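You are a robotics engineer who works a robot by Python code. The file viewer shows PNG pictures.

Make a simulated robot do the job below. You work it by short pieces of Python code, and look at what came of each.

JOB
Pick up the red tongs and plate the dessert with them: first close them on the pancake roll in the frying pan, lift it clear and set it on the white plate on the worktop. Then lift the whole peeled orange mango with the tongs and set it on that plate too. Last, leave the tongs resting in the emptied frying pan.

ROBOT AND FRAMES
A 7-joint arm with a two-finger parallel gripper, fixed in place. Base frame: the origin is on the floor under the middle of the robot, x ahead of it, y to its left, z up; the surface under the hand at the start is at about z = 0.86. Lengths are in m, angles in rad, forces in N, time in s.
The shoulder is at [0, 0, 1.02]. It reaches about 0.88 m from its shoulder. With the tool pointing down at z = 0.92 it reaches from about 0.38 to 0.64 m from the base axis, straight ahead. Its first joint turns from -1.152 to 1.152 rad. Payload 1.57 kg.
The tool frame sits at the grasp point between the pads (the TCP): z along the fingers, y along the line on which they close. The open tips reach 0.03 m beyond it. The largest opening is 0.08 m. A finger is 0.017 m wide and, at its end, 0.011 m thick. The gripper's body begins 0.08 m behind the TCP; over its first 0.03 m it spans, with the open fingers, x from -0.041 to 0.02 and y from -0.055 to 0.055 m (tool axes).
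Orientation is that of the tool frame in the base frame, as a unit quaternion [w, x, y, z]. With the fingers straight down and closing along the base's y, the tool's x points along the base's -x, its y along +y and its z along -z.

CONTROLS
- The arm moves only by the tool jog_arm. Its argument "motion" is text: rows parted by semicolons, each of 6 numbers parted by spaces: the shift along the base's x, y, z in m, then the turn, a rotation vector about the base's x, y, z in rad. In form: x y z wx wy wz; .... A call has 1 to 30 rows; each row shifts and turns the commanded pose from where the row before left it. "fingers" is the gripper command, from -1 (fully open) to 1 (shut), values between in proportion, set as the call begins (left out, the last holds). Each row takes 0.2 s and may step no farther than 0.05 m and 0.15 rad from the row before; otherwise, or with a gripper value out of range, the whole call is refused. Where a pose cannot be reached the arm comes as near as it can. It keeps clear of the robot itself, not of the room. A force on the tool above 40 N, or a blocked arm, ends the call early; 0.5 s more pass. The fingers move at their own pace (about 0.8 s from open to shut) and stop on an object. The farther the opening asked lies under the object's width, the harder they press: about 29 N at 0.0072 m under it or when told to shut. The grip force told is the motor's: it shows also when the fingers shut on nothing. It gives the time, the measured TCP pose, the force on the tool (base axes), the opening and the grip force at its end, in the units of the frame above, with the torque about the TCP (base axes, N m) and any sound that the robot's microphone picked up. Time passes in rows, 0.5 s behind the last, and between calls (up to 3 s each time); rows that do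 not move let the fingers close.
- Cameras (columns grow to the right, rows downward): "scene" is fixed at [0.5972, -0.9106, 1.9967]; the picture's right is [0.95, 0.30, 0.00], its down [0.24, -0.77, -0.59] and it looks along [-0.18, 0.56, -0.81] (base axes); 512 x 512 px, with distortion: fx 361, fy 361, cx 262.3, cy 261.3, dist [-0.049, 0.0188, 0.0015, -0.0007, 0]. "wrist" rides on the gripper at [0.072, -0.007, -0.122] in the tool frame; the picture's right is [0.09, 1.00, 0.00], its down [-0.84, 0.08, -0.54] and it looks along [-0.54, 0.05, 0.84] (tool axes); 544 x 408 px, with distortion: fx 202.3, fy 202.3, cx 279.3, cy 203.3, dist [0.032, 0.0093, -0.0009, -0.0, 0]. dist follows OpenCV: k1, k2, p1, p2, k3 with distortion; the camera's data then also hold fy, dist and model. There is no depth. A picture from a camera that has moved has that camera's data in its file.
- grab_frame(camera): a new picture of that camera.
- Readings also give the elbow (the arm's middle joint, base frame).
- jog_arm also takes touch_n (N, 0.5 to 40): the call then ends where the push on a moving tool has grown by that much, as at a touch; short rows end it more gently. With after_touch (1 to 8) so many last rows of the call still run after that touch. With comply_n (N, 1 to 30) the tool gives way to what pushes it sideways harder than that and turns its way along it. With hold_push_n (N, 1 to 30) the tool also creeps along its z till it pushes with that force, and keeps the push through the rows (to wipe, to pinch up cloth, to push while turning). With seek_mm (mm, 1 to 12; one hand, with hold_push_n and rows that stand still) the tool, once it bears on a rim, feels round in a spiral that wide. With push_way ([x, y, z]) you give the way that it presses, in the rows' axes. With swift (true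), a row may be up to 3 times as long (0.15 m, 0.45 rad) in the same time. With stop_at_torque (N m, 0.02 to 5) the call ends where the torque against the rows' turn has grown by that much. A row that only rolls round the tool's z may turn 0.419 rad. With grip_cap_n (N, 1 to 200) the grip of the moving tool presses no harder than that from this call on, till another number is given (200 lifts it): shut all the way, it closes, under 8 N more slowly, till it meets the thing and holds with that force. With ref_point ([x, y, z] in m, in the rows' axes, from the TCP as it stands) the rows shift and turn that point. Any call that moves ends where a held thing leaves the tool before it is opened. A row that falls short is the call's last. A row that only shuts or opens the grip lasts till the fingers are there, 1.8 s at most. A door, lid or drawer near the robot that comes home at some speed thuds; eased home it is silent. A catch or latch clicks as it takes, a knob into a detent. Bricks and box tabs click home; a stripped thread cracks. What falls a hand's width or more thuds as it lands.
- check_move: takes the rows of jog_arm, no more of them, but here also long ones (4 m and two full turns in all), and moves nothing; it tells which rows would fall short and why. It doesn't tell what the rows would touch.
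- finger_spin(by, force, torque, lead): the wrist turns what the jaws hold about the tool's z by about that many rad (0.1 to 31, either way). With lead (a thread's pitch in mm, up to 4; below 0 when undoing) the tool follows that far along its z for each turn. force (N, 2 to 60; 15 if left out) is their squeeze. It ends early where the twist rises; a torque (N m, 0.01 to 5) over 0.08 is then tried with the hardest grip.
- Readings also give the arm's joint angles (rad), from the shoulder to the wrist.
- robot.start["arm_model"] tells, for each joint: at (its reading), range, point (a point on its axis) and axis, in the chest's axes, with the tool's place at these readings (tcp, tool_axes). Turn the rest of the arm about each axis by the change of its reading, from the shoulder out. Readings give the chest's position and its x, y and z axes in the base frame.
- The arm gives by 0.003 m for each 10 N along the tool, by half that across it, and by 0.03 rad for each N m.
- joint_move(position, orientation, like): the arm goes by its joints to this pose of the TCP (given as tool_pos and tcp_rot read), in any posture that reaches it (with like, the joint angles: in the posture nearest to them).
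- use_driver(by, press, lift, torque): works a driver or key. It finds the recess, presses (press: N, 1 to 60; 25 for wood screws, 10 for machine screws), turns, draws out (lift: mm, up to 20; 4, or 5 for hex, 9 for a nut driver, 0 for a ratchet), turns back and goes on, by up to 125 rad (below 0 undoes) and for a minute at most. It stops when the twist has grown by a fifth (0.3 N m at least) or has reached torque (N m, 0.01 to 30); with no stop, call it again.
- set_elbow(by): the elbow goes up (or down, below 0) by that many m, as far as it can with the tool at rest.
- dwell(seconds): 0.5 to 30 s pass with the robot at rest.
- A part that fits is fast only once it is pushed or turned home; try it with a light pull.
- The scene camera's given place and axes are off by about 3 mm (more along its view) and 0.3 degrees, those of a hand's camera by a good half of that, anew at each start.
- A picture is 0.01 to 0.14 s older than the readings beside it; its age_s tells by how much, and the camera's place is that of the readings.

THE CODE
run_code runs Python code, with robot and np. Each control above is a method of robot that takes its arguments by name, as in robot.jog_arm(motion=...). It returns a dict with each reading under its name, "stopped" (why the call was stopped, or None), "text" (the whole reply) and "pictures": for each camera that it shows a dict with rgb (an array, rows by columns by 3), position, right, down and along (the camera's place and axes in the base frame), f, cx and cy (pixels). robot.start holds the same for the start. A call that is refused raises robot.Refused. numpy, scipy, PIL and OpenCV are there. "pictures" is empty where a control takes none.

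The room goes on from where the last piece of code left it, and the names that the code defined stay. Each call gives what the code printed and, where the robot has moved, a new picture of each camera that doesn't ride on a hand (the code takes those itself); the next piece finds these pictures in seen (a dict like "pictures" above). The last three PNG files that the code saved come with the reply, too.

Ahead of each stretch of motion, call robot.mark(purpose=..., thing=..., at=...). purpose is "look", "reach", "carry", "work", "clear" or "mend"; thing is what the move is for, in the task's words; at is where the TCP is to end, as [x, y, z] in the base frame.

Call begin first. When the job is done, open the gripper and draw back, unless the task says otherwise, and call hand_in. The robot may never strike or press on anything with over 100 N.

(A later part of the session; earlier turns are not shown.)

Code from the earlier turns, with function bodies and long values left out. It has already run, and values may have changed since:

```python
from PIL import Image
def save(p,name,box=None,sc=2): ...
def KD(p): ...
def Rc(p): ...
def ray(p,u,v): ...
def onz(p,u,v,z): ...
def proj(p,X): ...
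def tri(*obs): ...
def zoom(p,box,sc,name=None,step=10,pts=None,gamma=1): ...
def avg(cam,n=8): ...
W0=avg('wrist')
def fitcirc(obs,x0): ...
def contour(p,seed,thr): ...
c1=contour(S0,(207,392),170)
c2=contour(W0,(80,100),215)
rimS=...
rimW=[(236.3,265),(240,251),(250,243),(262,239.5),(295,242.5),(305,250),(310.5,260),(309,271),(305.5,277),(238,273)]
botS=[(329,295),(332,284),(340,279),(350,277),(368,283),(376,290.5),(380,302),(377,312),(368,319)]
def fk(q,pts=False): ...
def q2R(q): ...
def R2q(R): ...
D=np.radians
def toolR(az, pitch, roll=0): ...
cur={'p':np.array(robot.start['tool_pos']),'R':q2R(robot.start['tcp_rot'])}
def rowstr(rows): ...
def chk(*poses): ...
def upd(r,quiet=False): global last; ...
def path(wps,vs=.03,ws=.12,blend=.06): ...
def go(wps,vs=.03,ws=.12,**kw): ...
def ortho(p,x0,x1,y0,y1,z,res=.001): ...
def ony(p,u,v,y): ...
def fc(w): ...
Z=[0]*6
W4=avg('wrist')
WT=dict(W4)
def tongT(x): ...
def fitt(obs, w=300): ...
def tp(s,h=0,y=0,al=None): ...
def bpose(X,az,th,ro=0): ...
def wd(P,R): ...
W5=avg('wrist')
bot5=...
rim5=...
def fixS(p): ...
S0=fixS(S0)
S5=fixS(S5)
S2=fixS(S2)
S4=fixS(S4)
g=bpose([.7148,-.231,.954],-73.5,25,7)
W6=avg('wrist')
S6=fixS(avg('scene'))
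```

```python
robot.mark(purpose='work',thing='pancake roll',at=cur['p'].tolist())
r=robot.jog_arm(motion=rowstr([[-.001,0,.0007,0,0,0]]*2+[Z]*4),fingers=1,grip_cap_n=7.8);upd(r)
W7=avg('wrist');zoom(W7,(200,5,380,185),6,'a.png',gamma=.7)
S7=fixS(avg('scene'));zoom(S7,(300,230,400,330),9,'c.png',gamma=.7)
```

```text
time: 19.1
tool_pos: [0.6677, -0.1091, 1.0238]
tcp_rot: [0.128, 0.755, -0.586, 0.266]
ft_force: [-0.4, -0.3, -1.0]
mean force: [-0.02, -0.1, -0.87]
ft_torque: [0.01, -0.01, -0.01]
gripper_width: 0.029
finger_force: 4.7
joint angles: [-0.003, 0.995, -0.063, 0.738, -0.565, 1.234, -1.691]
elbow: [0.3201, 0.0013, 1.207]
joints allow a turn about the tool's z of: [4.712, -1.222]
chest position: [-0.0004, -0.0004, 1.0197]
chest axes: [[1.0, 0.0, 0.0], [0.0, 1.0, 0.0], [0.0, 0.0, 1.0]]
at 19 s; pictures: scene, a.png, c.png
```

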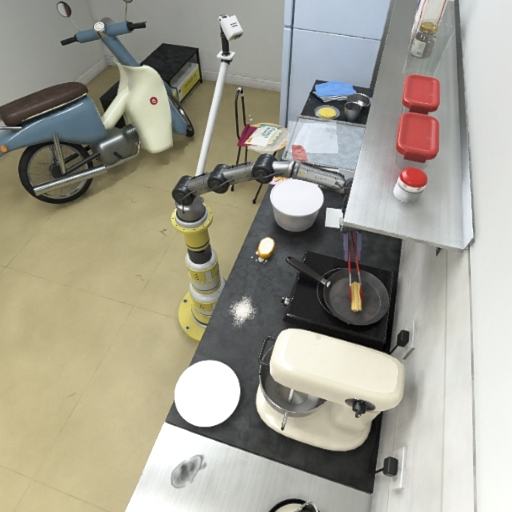

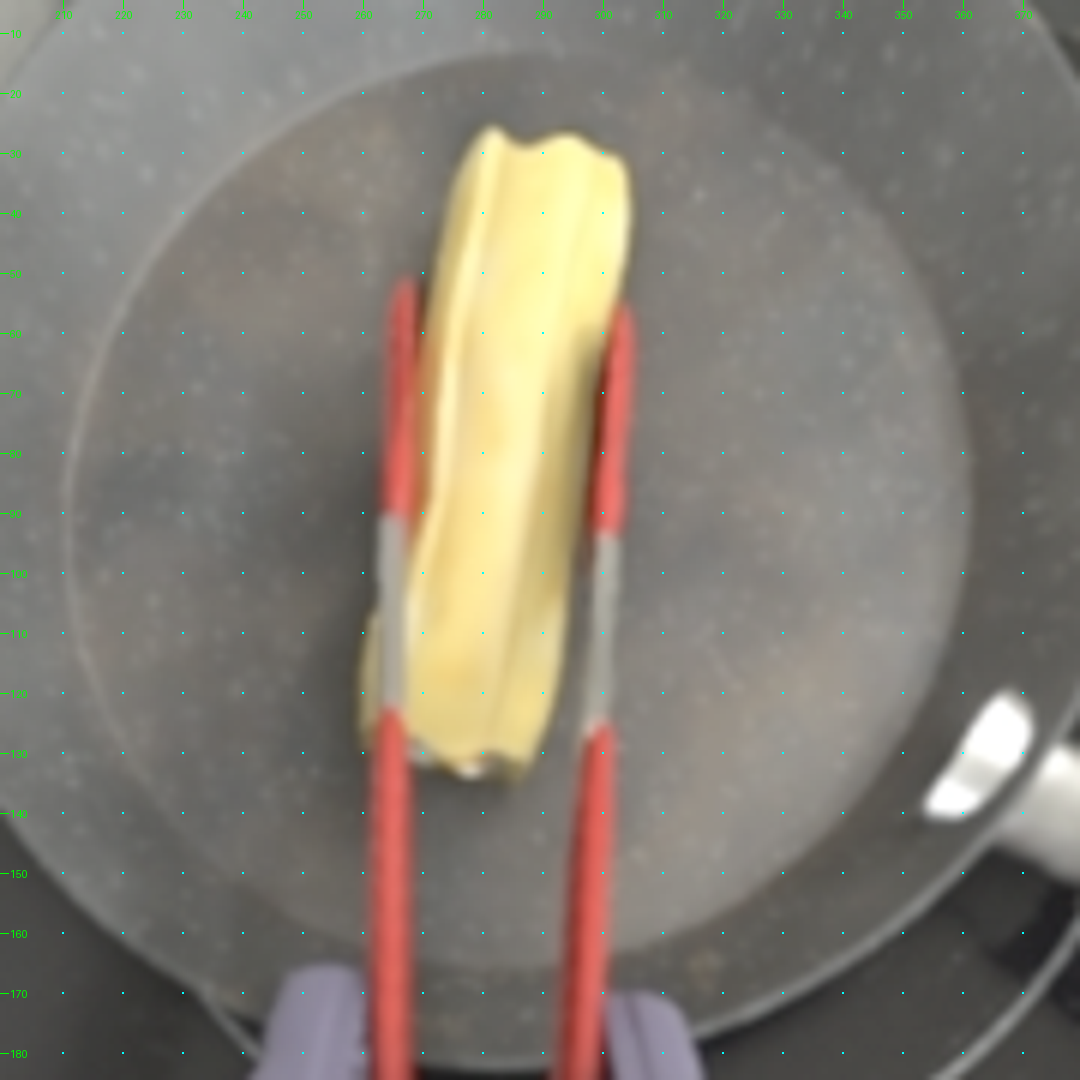

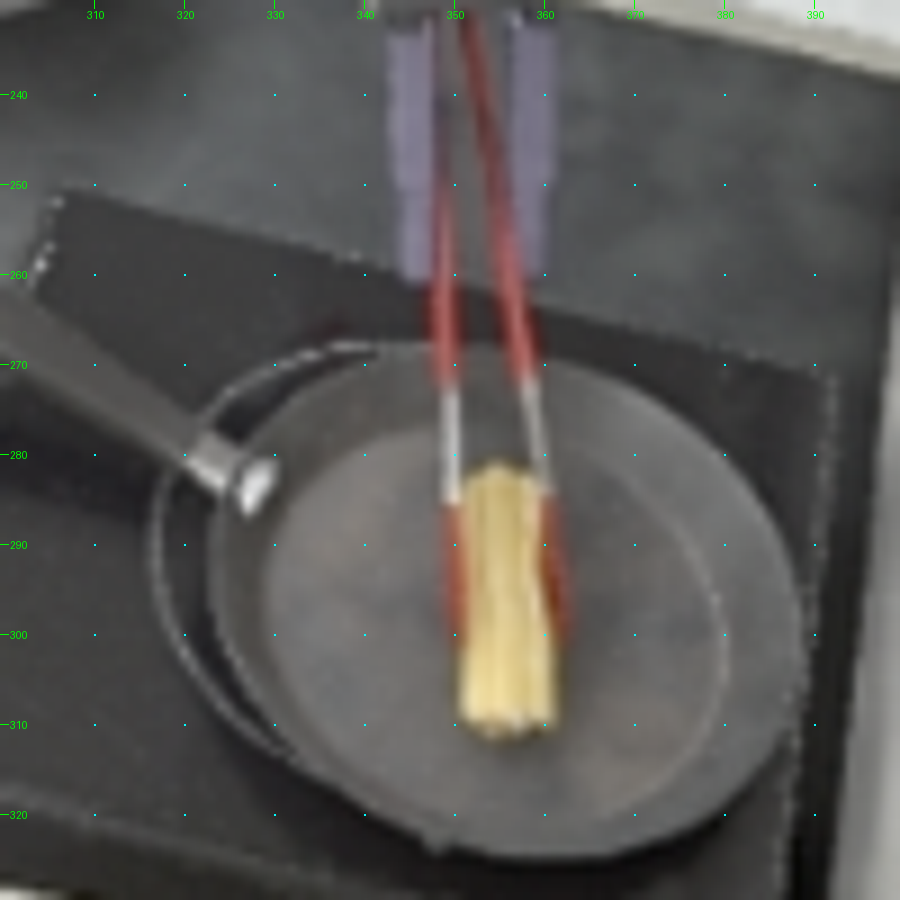

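```python
u=bpose([.70,-.226,1.008],-73.5,25,7);print(wd(*u))
robot.mark(purpose='carry',thing='pancake roll',at=u[0].tolist())
rows,_=path([(cur['p']+[-.002,.001,.02],cur['R']),u],vs=.011)
print(robot.check_move(motion=rowstr(rows))['text'])
r=robot.jog_arm(motion=rowstr([Z]+list(rows)),fingers=1,grip_cap_n=11);upd(r)
W8=avg('wrist');zoom(W8,(200,5,380,185),6,'a.png',gamma=.7)
S8=fixS(avg('scene'));zoom(S8,(300,230,400,330),9,'c.png',gamma=.7)
```

```text
0.643
every row is in reach
time: 21.9
tool_pos: [0.6522, -0.1028, 1.0783]
tcp_rot: [0.126, 0.755, -0.586, 0.268]
ft_force: [0.0, 0.6, -2.0]
ft_torque: [0.06, 0.05, 0.02]
gripper_width: 0.0252
finger_force: 8.5
joint angles: [-0.014, 0.934, -0.096, 0.726, -0.55, 1.325, -1.738]
elbow: [0.3023, 0.0004, 1.2357]
joints allow a turn about the tool's z of: [4.712, -1.222]
chest position: [-0.0003, -0.0004, 1.0197]
chest axes: [[1.0, 0.0, -0.0001], [0.0, 1.0, 0.0], [0.0001, 0.0, 1.0]]
at 22 s; pictures: scene, a.png, c.png
```

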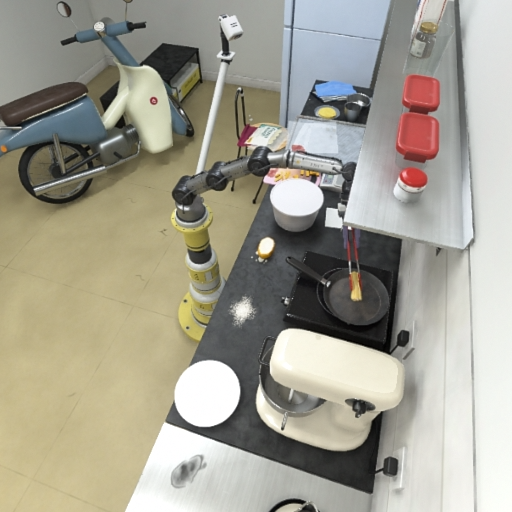

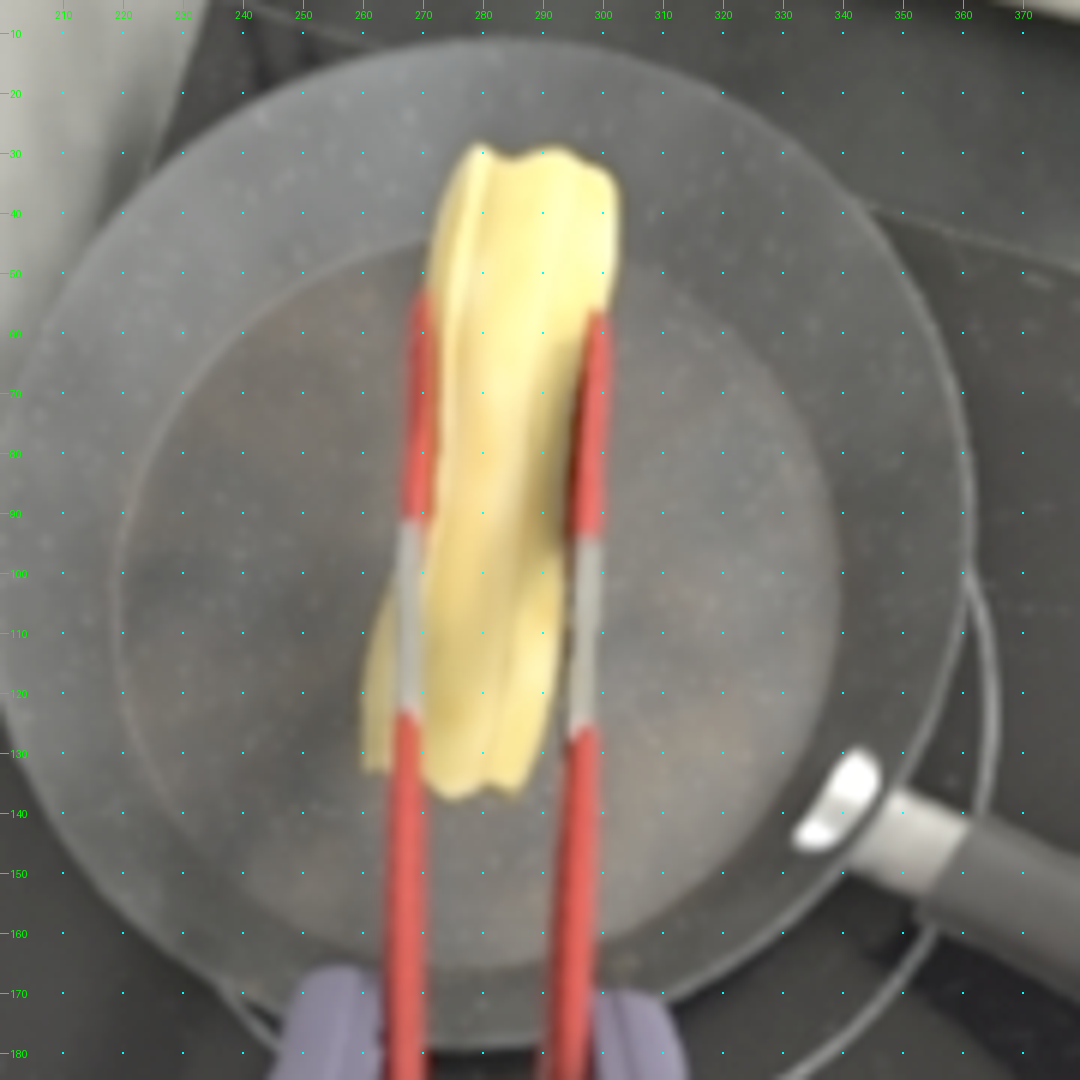

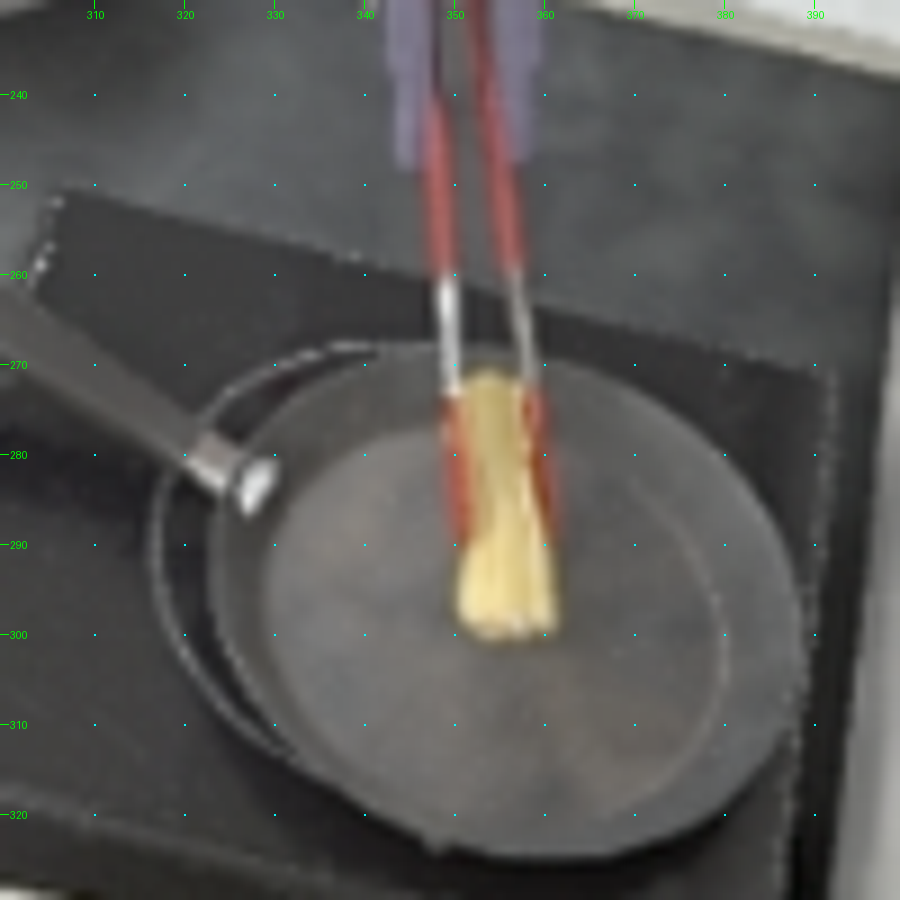

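```python
PC=np.array([.3427,-.6567]);lat=np.array([np.sin(D(75)),np.cos(D(75))])
RP=PC+lat*.035;print(RP)
a=bpose([.55,-.285,1.03],-73,25,6);b=bpose([.405,-.45,.995],-72,25,5);c=bpose([RP[0],RP[1]+.004,.925],-72,25,5)
robot.mark(purpose='carry',thing='pancake roll',at=bpose([*RP,.892],-72,25,5)[0].tolist())
go([a,b,c],vs=.025)
W9=avg('wrist');save(W9,'w.png',None,2)
S9=fixS(avg('scene'));zoom(S9,(160,310,280,440),8,'c.png')
```

```text
[ 0.3765 -0.6476]
time: 27.5
tool_pos: [0.3267, -0.5205, 0.9958]
tcp_rot: [0.133, 0.765, -0.575, 0.259]
ft_force: [0.6, -0.1, -1.4]
ft_torque: [0.09, 0.02, 0.01]
gripper_width: 0.0245
finger_force: 8.8
joint angles: [0.981, 0.527, 0.141, 1.452, -0.19, 0.44, -2.686]
elbow: [0.1288, -0.1938, 1.3063]
joints allow a turn about the tool's z of: [5.585, -0.349]
chest position: [-0.0004, -0.0004, 1.0197]
chest axes: [[1.0, 0.0, 0.0], [0.0, 1.0, 0.0], [0.0, 0.0, 1.0]]
rows 26 err [-0.0013  0.0006  0.0007] [ 0.0062 -0.0055 -0.0037]
at 28 s; pictures: scene, w.png, c.png
```

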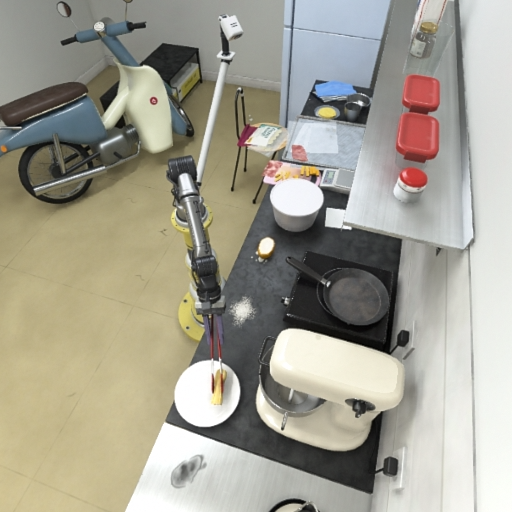

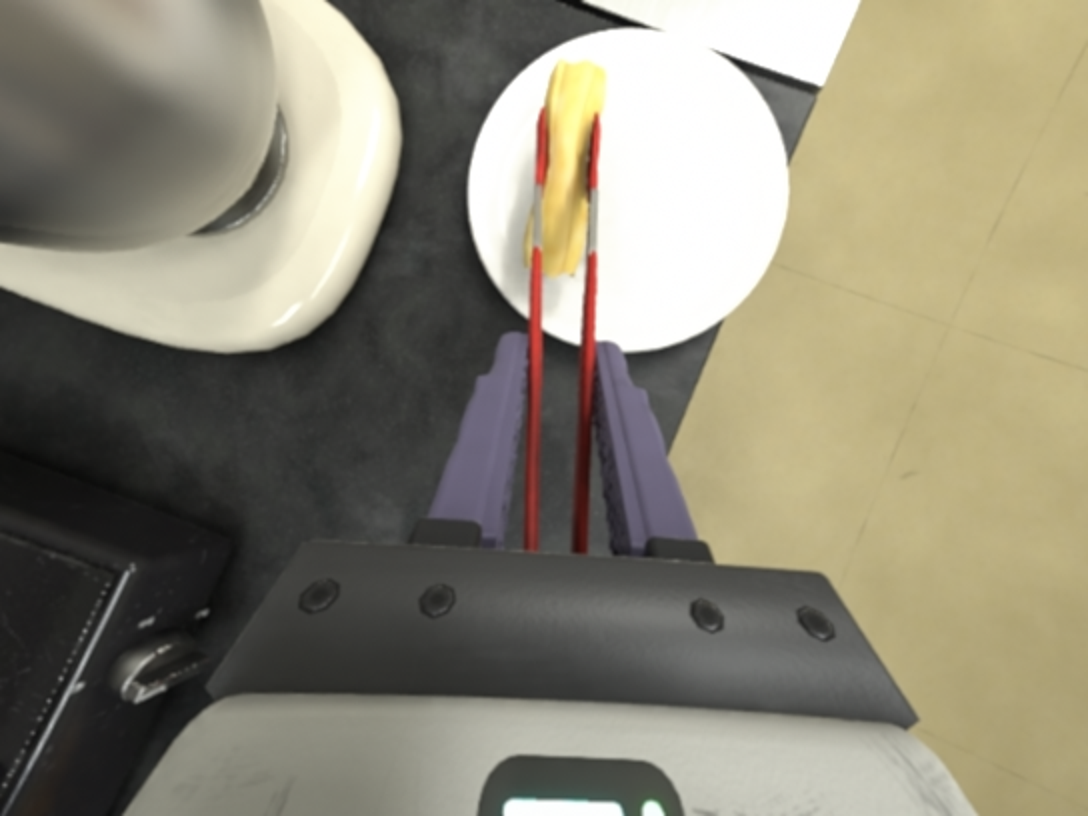

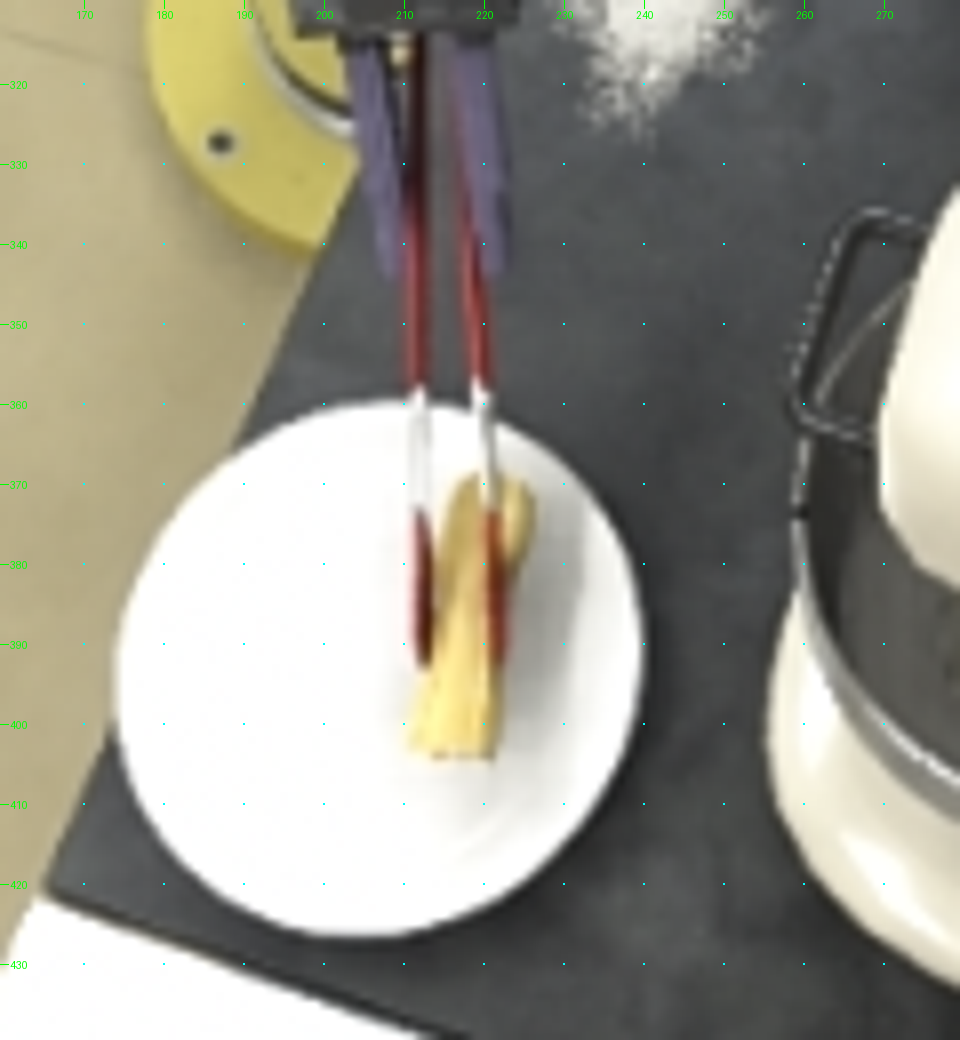

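```python
c9=contour(W9,(350,100),225)
pl=[(W9,*q) for q in [(234.3,95),(241,65),(262,35),(290,17.5),(315,14),(385,60),(394,95),(385,130),(360,160),(320,176),(255,152),(240,127)]]
print('plate',fitcirc([(S0,*q) for q in c1[::12]]+pl,[.33,-.65,.89,.1]))
print('roll ends',tri((S9,216,404),(W9,289,31)),tri((S9,221,369),(W9,275,137)))
g=bpose([RP[0],RP[1],.893],-72,25,5)
robot.mark(purpose='carry',thing='pancake roll',at=g[0].tolist())
go([g],vs=.005,touch_n=2)
W10=avg('wrist');zoom(W10,(200,5,400,185),5,'a.png',gamma=1.5)
S10=fixS(avg('scene'));zoom(S10,(160,330,260,440),8,'c.png',gamma=2)
```

```text
plate (array([ 0.3434, -0.6566,  0.8824,  0.0986]), np.float64(0.0020746221353812044))
roll ends (array([ 0.39  , -0.691 ,  0.9185]), [0.0009, 0.0009]) (array([ 0.364 , -0.586 ,  0.9037]), [0.0003, 0.0003])
time: 29.6
tool_pos: [0.3291, -0.5264, 0.9642]
tcp_rot: [0.138, 0.767, -0.57, 0.259]
ft_force: [-0.6, -0.3, -1.5]
ft_torque: [0.1, 0.04, 0.01]
gripper_width: 0.0245
finger_force: 9.6
joint angles: [0.983, 0.565, 0.175, 1.452, -0.232, 0.368, -2.655]
elbow: [0.1378, -0.2061, 1.2932]
joints allow a turn about the tool's z of: [5.585, -0.349]
chest position: [-0.0004, -0.0004, 1.0197]
chest axes: [[1.0, 0.0, 0.0], [0.0, 1.0, 0.0], [0.0, 0.0, 1.0]]
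rows 9 err [ 0.0011 -0.0013  0.0011] [-0.0035  0.0026  0.0037]
at 30 s; pictures: scene, a.png, c.png
```

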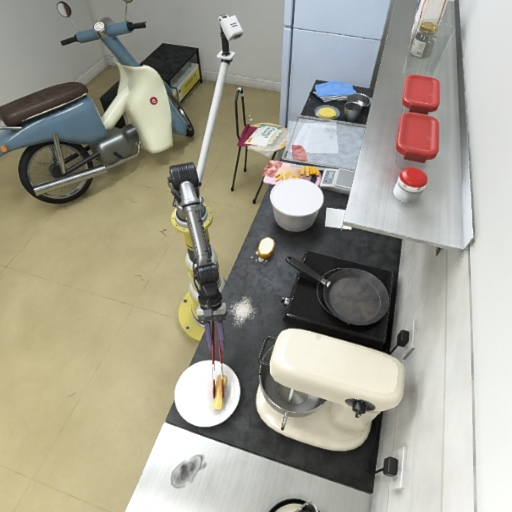

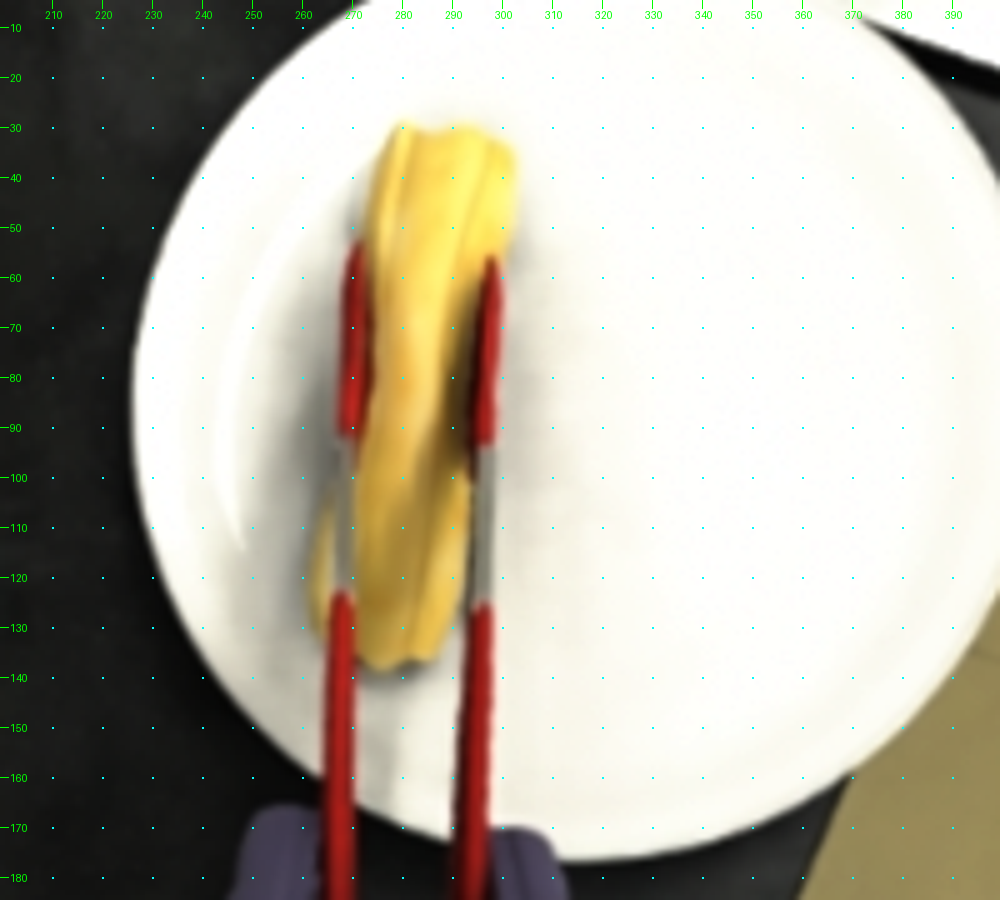

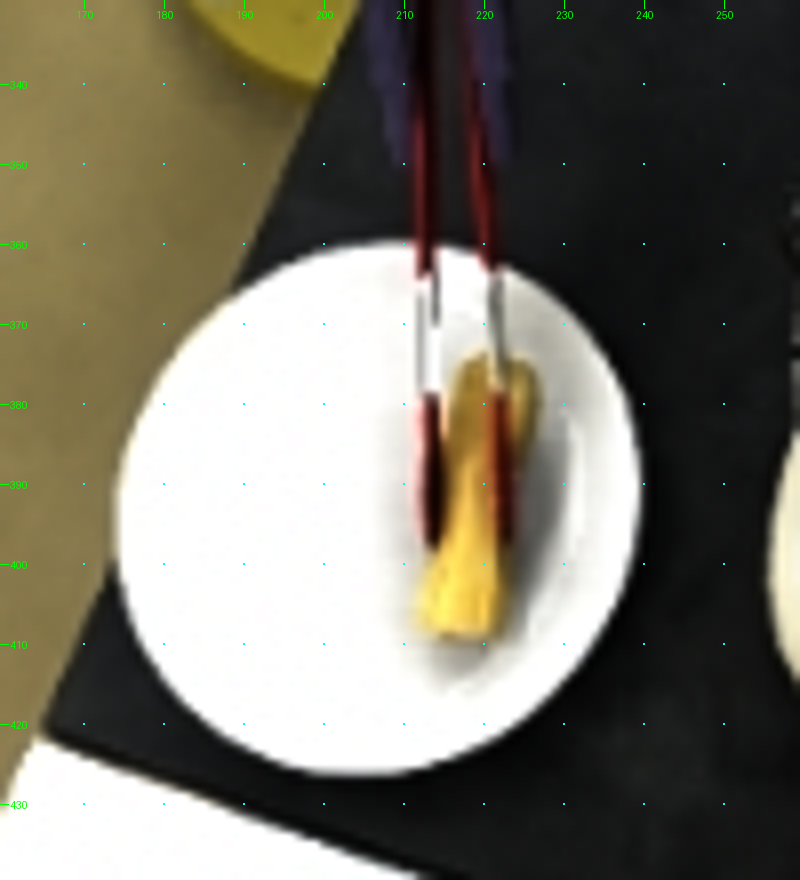

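```python
robot.mark(purpose='carry',thing='pancake roll',at=(cur['p']+[0,-.002,-.003]).tolist())
r=robot.jog_arm(motion=rowstr([[0,-.001,-.0015,0,0,0]]*2));upd(r,True)
robot.mark(purpose='clear',thing='pancake roll',at=cur['p'].tolist())
r=robot.jog_arm(motion=rowstr([Z]*2),fingers=fc(.037));upd(r)
W11=avg('wrist');zoom(W11,(200,5,400,185),5,'a.png',gamma=1.5)
S11=fixS(avg('scene'));zoom(S11,(160,330,260,440),8,'c.png',gamma=2)
```

```text
time: 31.6
tool_pos: [0.3276, -0.529, 0.9609]
tcp_rot: [0.137, 0.769, -0.569, 0.259]
ft_force: [0.4, -0.1, -0.4]
mean force: [0.01, 0.03, -1.16]
ft_torque: [0.0, 0.03, 0.01]
gripper_width: 0.0361
finger_force: 2.8
joint angles: [0.986, 0.574, 0.176, 1.447, -0.225, 0.363, -2.665]
elbow: [0.1357, -0.2063, 1.2889]
joints allow a turn about the tool's z of: [5.585, -0.349]
chest position: [-0.0004, -0.0004, 1.0197]
chest axes: [[1.0, 0.0, 0.0], [0.0, 1.0, 0.0], [0.0, 0.0, 1.0]]
at 32 s; pictures: scene, a.png, c.png
```

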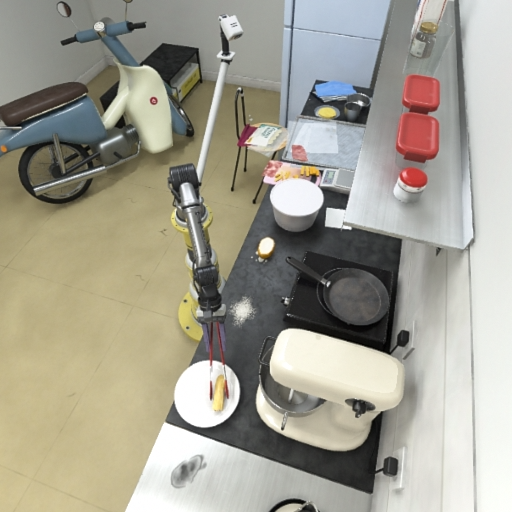

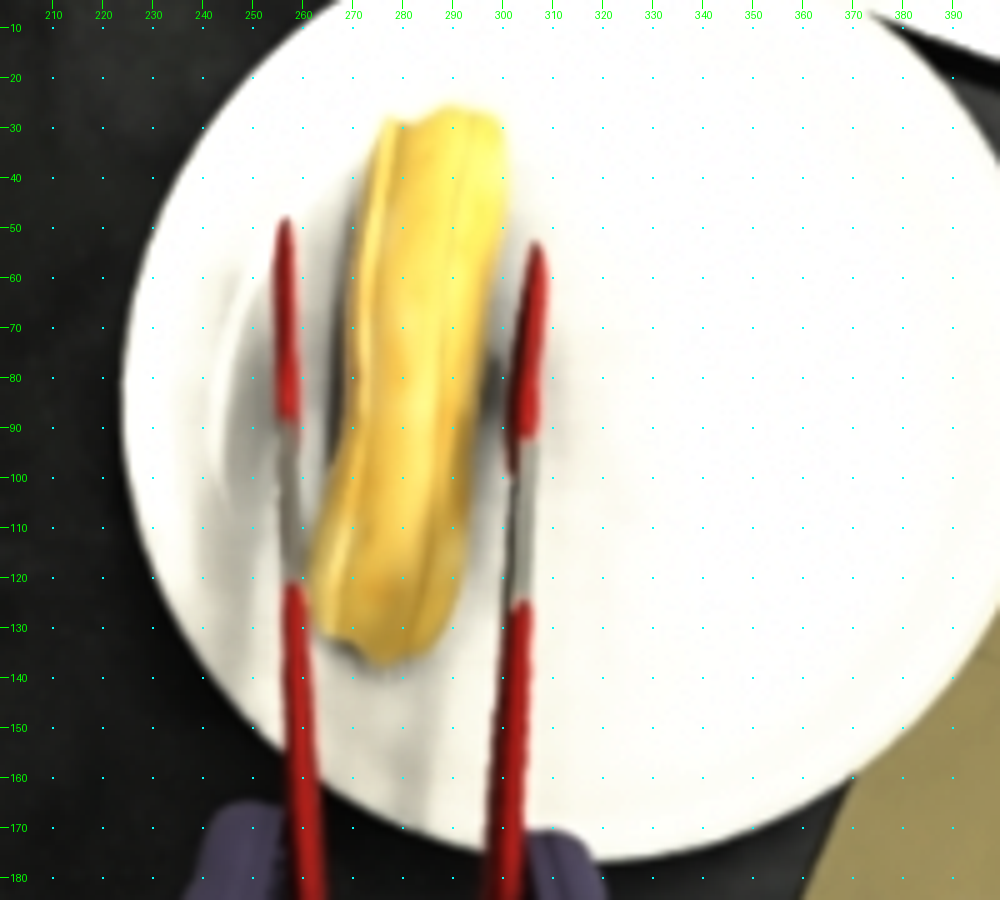

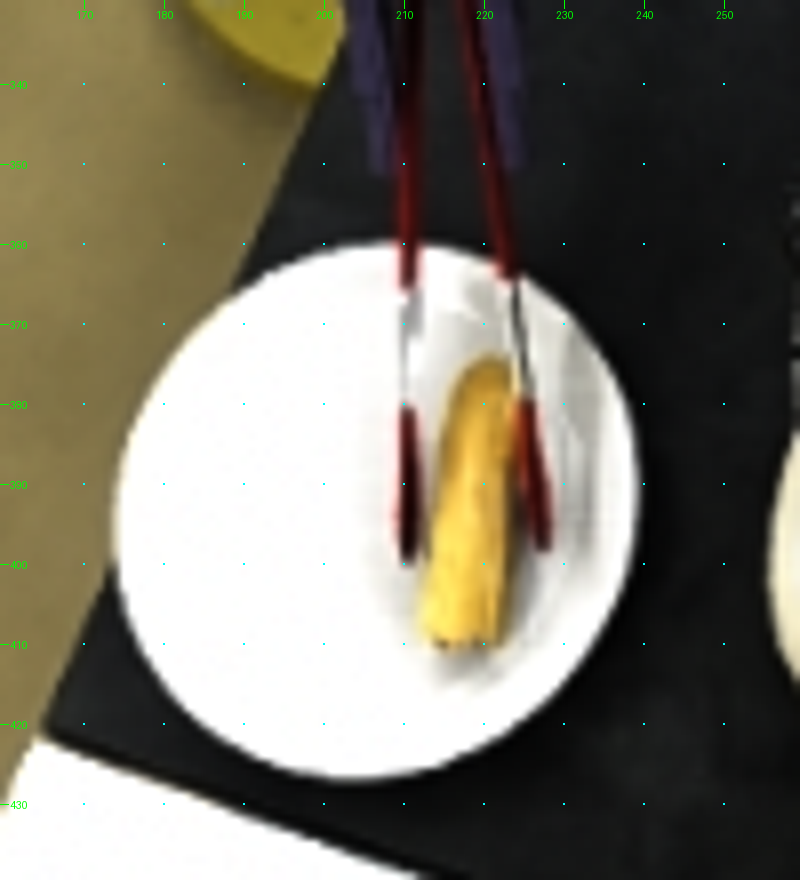

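```python
BL=tp(.243)
bl=lambda:cur['p']+cur['R']@BL
print(bl())
a=bpose(bl()+[-.002,.006,.05],-73,26,4);b=bpose([.36,-.38,.985],-80,38,0);c=bpose([.350,-.066,.940],-88,48,0)
robot.mark(purpose='reach',thing='whole peeled orange mango',at=bpose([.35,-.068,.886],-88,48,0)[0].tolist())
go([a,b,c],vs=.03)
W12=avg('wrist');save(W12,'w.png',None,2);zoom(W12,(225,20,345,140),9,'a.png',gamma=.8)
S12=fixS(avg('scene'));zoom(S12,(230,180,320,270),10,'c.png')
```

```text
[ 0.3755 -0.6518  0.8908]
time: 36.8
tool_pos: [0.3451, 0.0296, 1.0546]
tcp_rot: [0.069, 0.714, -0.693, 0.066]
ft_force: [0.5, 1.2, -0.6]
ft_torque: [-0.01, -0.02, 0.01]
gripper_width: 0.0361
finger_force: 2.6
joint angles: [-0.201, 0.056, 0.18, 1.805, -0.204, 1.15, -1.312]
elbow: [0.0802, 0.0151, 1.3764]
joints allow a turn about the tool's z of: [4.189, -1.571]
chest position: [-0.0004, -0.0004, 1.0197]
chest axes: [[1.0, 0.0, 0.0], [0.0, 1.0, 0.0], [0.0, 0.0, 1.0]]
rows 23 err [-0.001   0.0021 -0.0017] [-0.0047  0.0069 -0.0057]
at 37 s; pictures: scene, w.png, a.png, c.png
```

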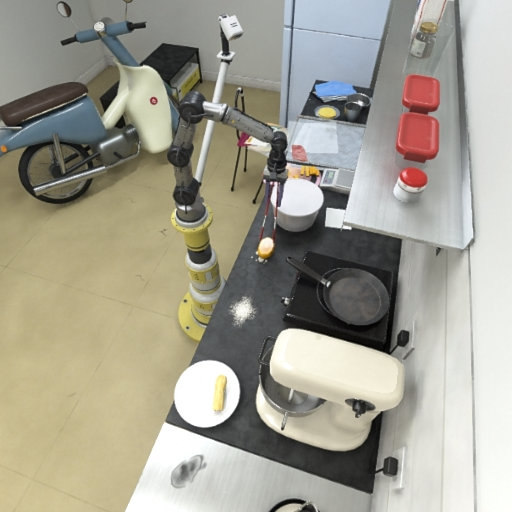

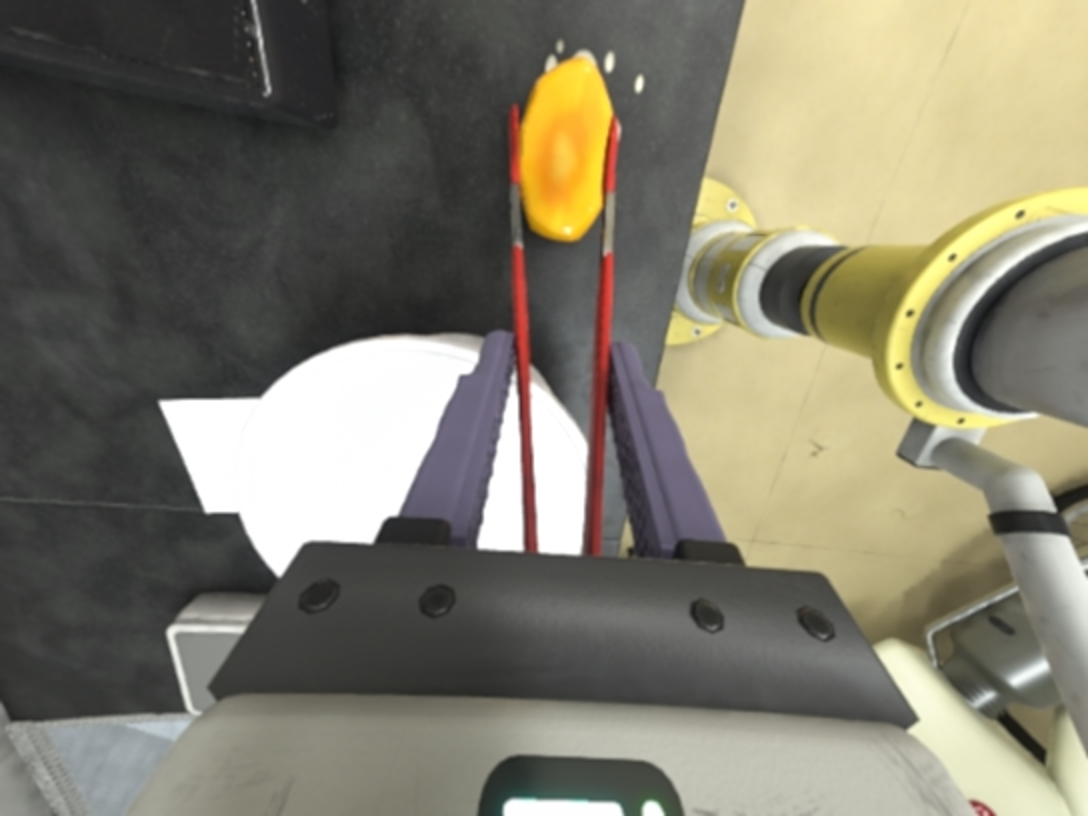

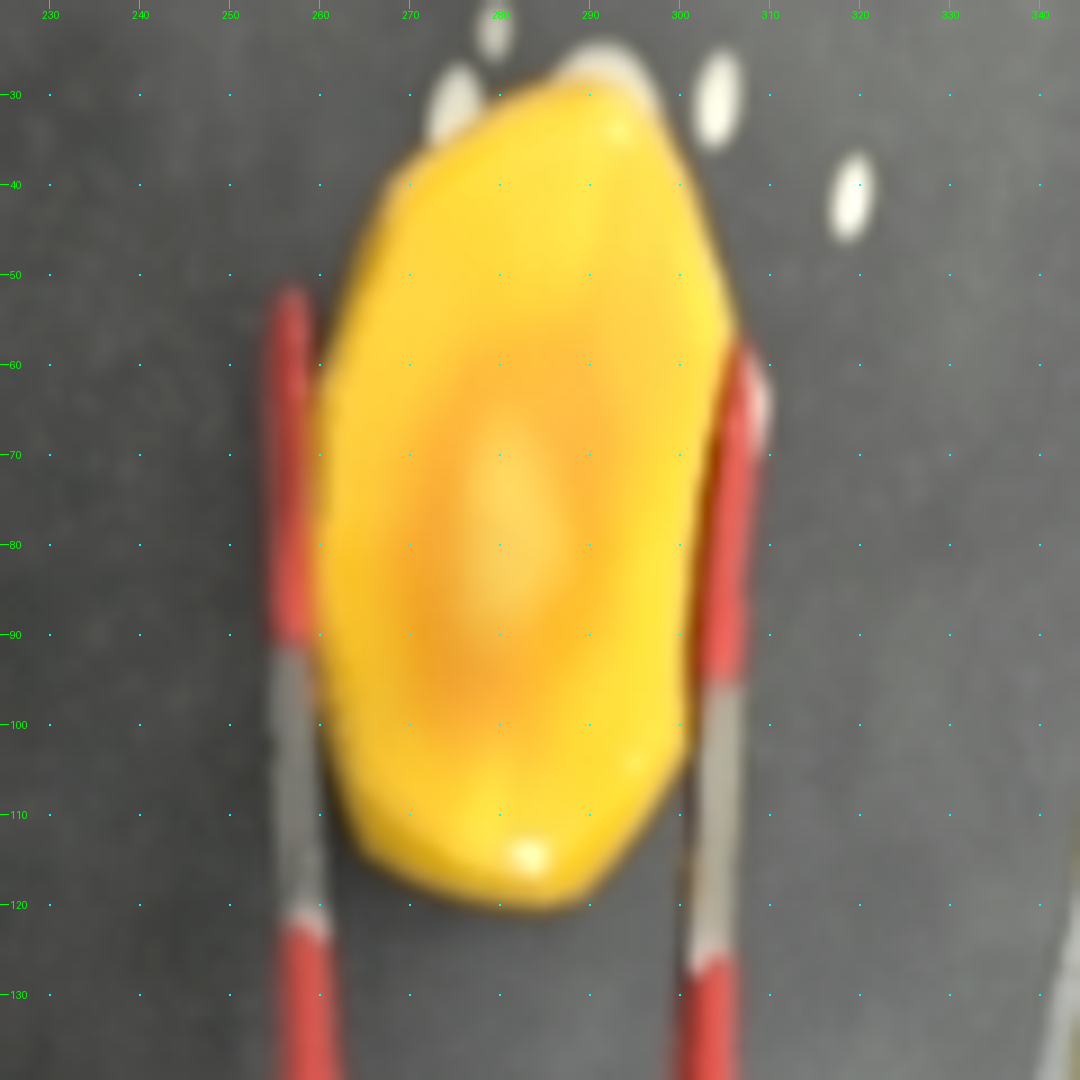

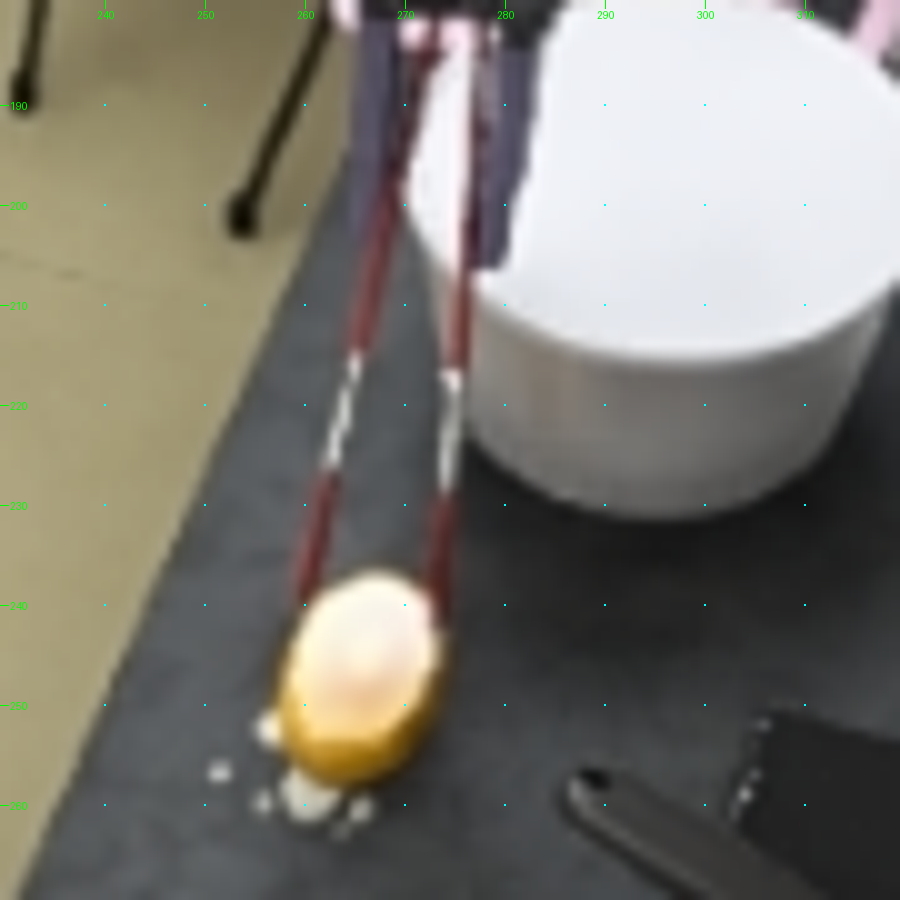

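```python
out=[(290,28),(278,32),(268,39.5),(264,50),(260,62),(258.8,75),(259,90),(260.5,102),(264.5,114),(274,119),(287,120),(301,103),(306.5,56),(302,42),(296.5,30)]
for z in (.875,.888):
    print(z,[tuple(onz(W12,*q,z)[:2].round(4).tolist()) for q in out])
print(tri((W0,355.5,145),(W5,483,303),(W12,281.5,78)))
print('drops',tri((W0,335.5,119.6),(W5,509.3,276.3),(W12,319,41.2)),onz(W12,319,41.2,.861),onz(W12,304.2,30.6,.861))
for q in ((257,51.5),(306.7,57)):
    t=onz(WT,*q,.142);print(t,cur['p']+cur['R']@t)
Image.fromarray(np.hstack([ortho(p,.29,.41,-.14,-.01,.884,.00025) for p in (W12,W0,W5)])).save('b.png')
print(W12['rgb'][70,250:265],W4['rgb'][60,253:263])
```

```text
0.875 [(0.3474, -0.1228), (0.3614, -0.1173), (0.3728, -0.1086), (0.3768, -0.0978), (0.3807, -0.0849), (0.3811, -0.0709), (0.3795, -0.0541), (0.3763, -0.0402), (0.3695, -0.026), (0.3555, -0.0213), (0.337, -0.0223), (0.3207, -0.0459), (0.3226, -0.0986), (0.3307, -0.1117), (0.3393, -0.122)]
0.888 [(0.3478, -0.1185), (0.3612, -0.1132), (0.3721, -0.1049), (0.3759, -0.0945), (0.3797, -0.0822), (0.3801, -0.0687), (0.3786, -0.0526), (0.3755, -0.0393), (0.369, -0.0257), (0.3556, -0.0212), (0.3378, -0.0221), (0.3222, -0.0448), (0.324, -0.0953), (0.3317, -0.1078), (0.34, -0.1177)]
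(array([ 0.3517, -0.0692,  0.8933]), [0.0003, 0.0009, 0.0009])
drops (array([ 0.3075, -0.1198,  0.8624]), [0.0001, 0.001, 0.001]) [ 0.3077 -0.1193  0.861 ] [ 0.3287 -0.1273  0.861 ]
[ 0.088  -0.0318  0.142 ] [ 0.3794 -0.0828  0.9317]
[0.0884 0.0201 0.142 ] [ 0.3274 -0.0847  0.9321]
[[ 50  50  48]
 [ 49  48  46]
 [ 50  46  44]
 [ 57  43  41]
 [ 80  47  44]
 [109  50  44]
 [130  44  36]
 [154  50  35]
 [172  70  37]
 [178  93  32]
 [189 120  26]
 [215 154  32]
 [245 185  45]
 [253 195  46]
 [254 196  44]] [[ 88  82  79]
 [ 98  78  74]
 [120  71  66]
 [150  62  56]
 [184  64  56]
 [210  83  75]
 [196  92  85]
 [141  79  74]
 [ 96  71  68]
 [ 82  76  73]]
at 37 s; pictures: b.png
```

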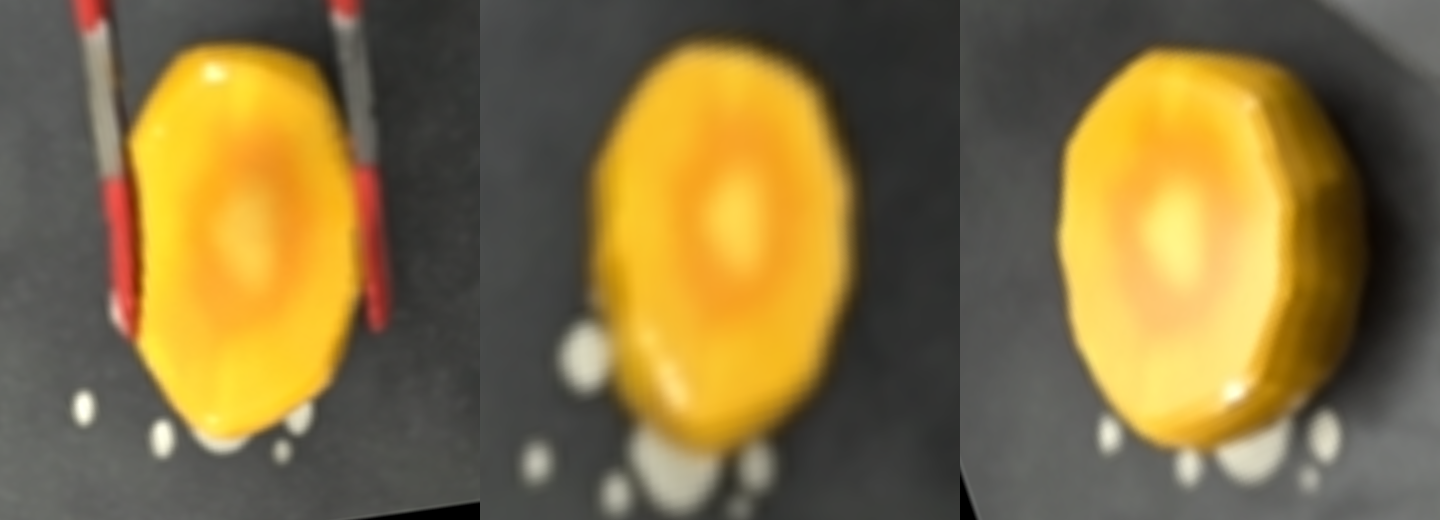

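```python
zoom(W12,(100,150,330,300),5,'a.png',gamma=3)
zoom(W0,(380,125,544,245),7,'b.png',gamma=3)
zoom(S0,(260,168,335,240),12,'c.png',gamma=2)
```

```text
at 37 s; pictures: a.png, b.png, c.png
```

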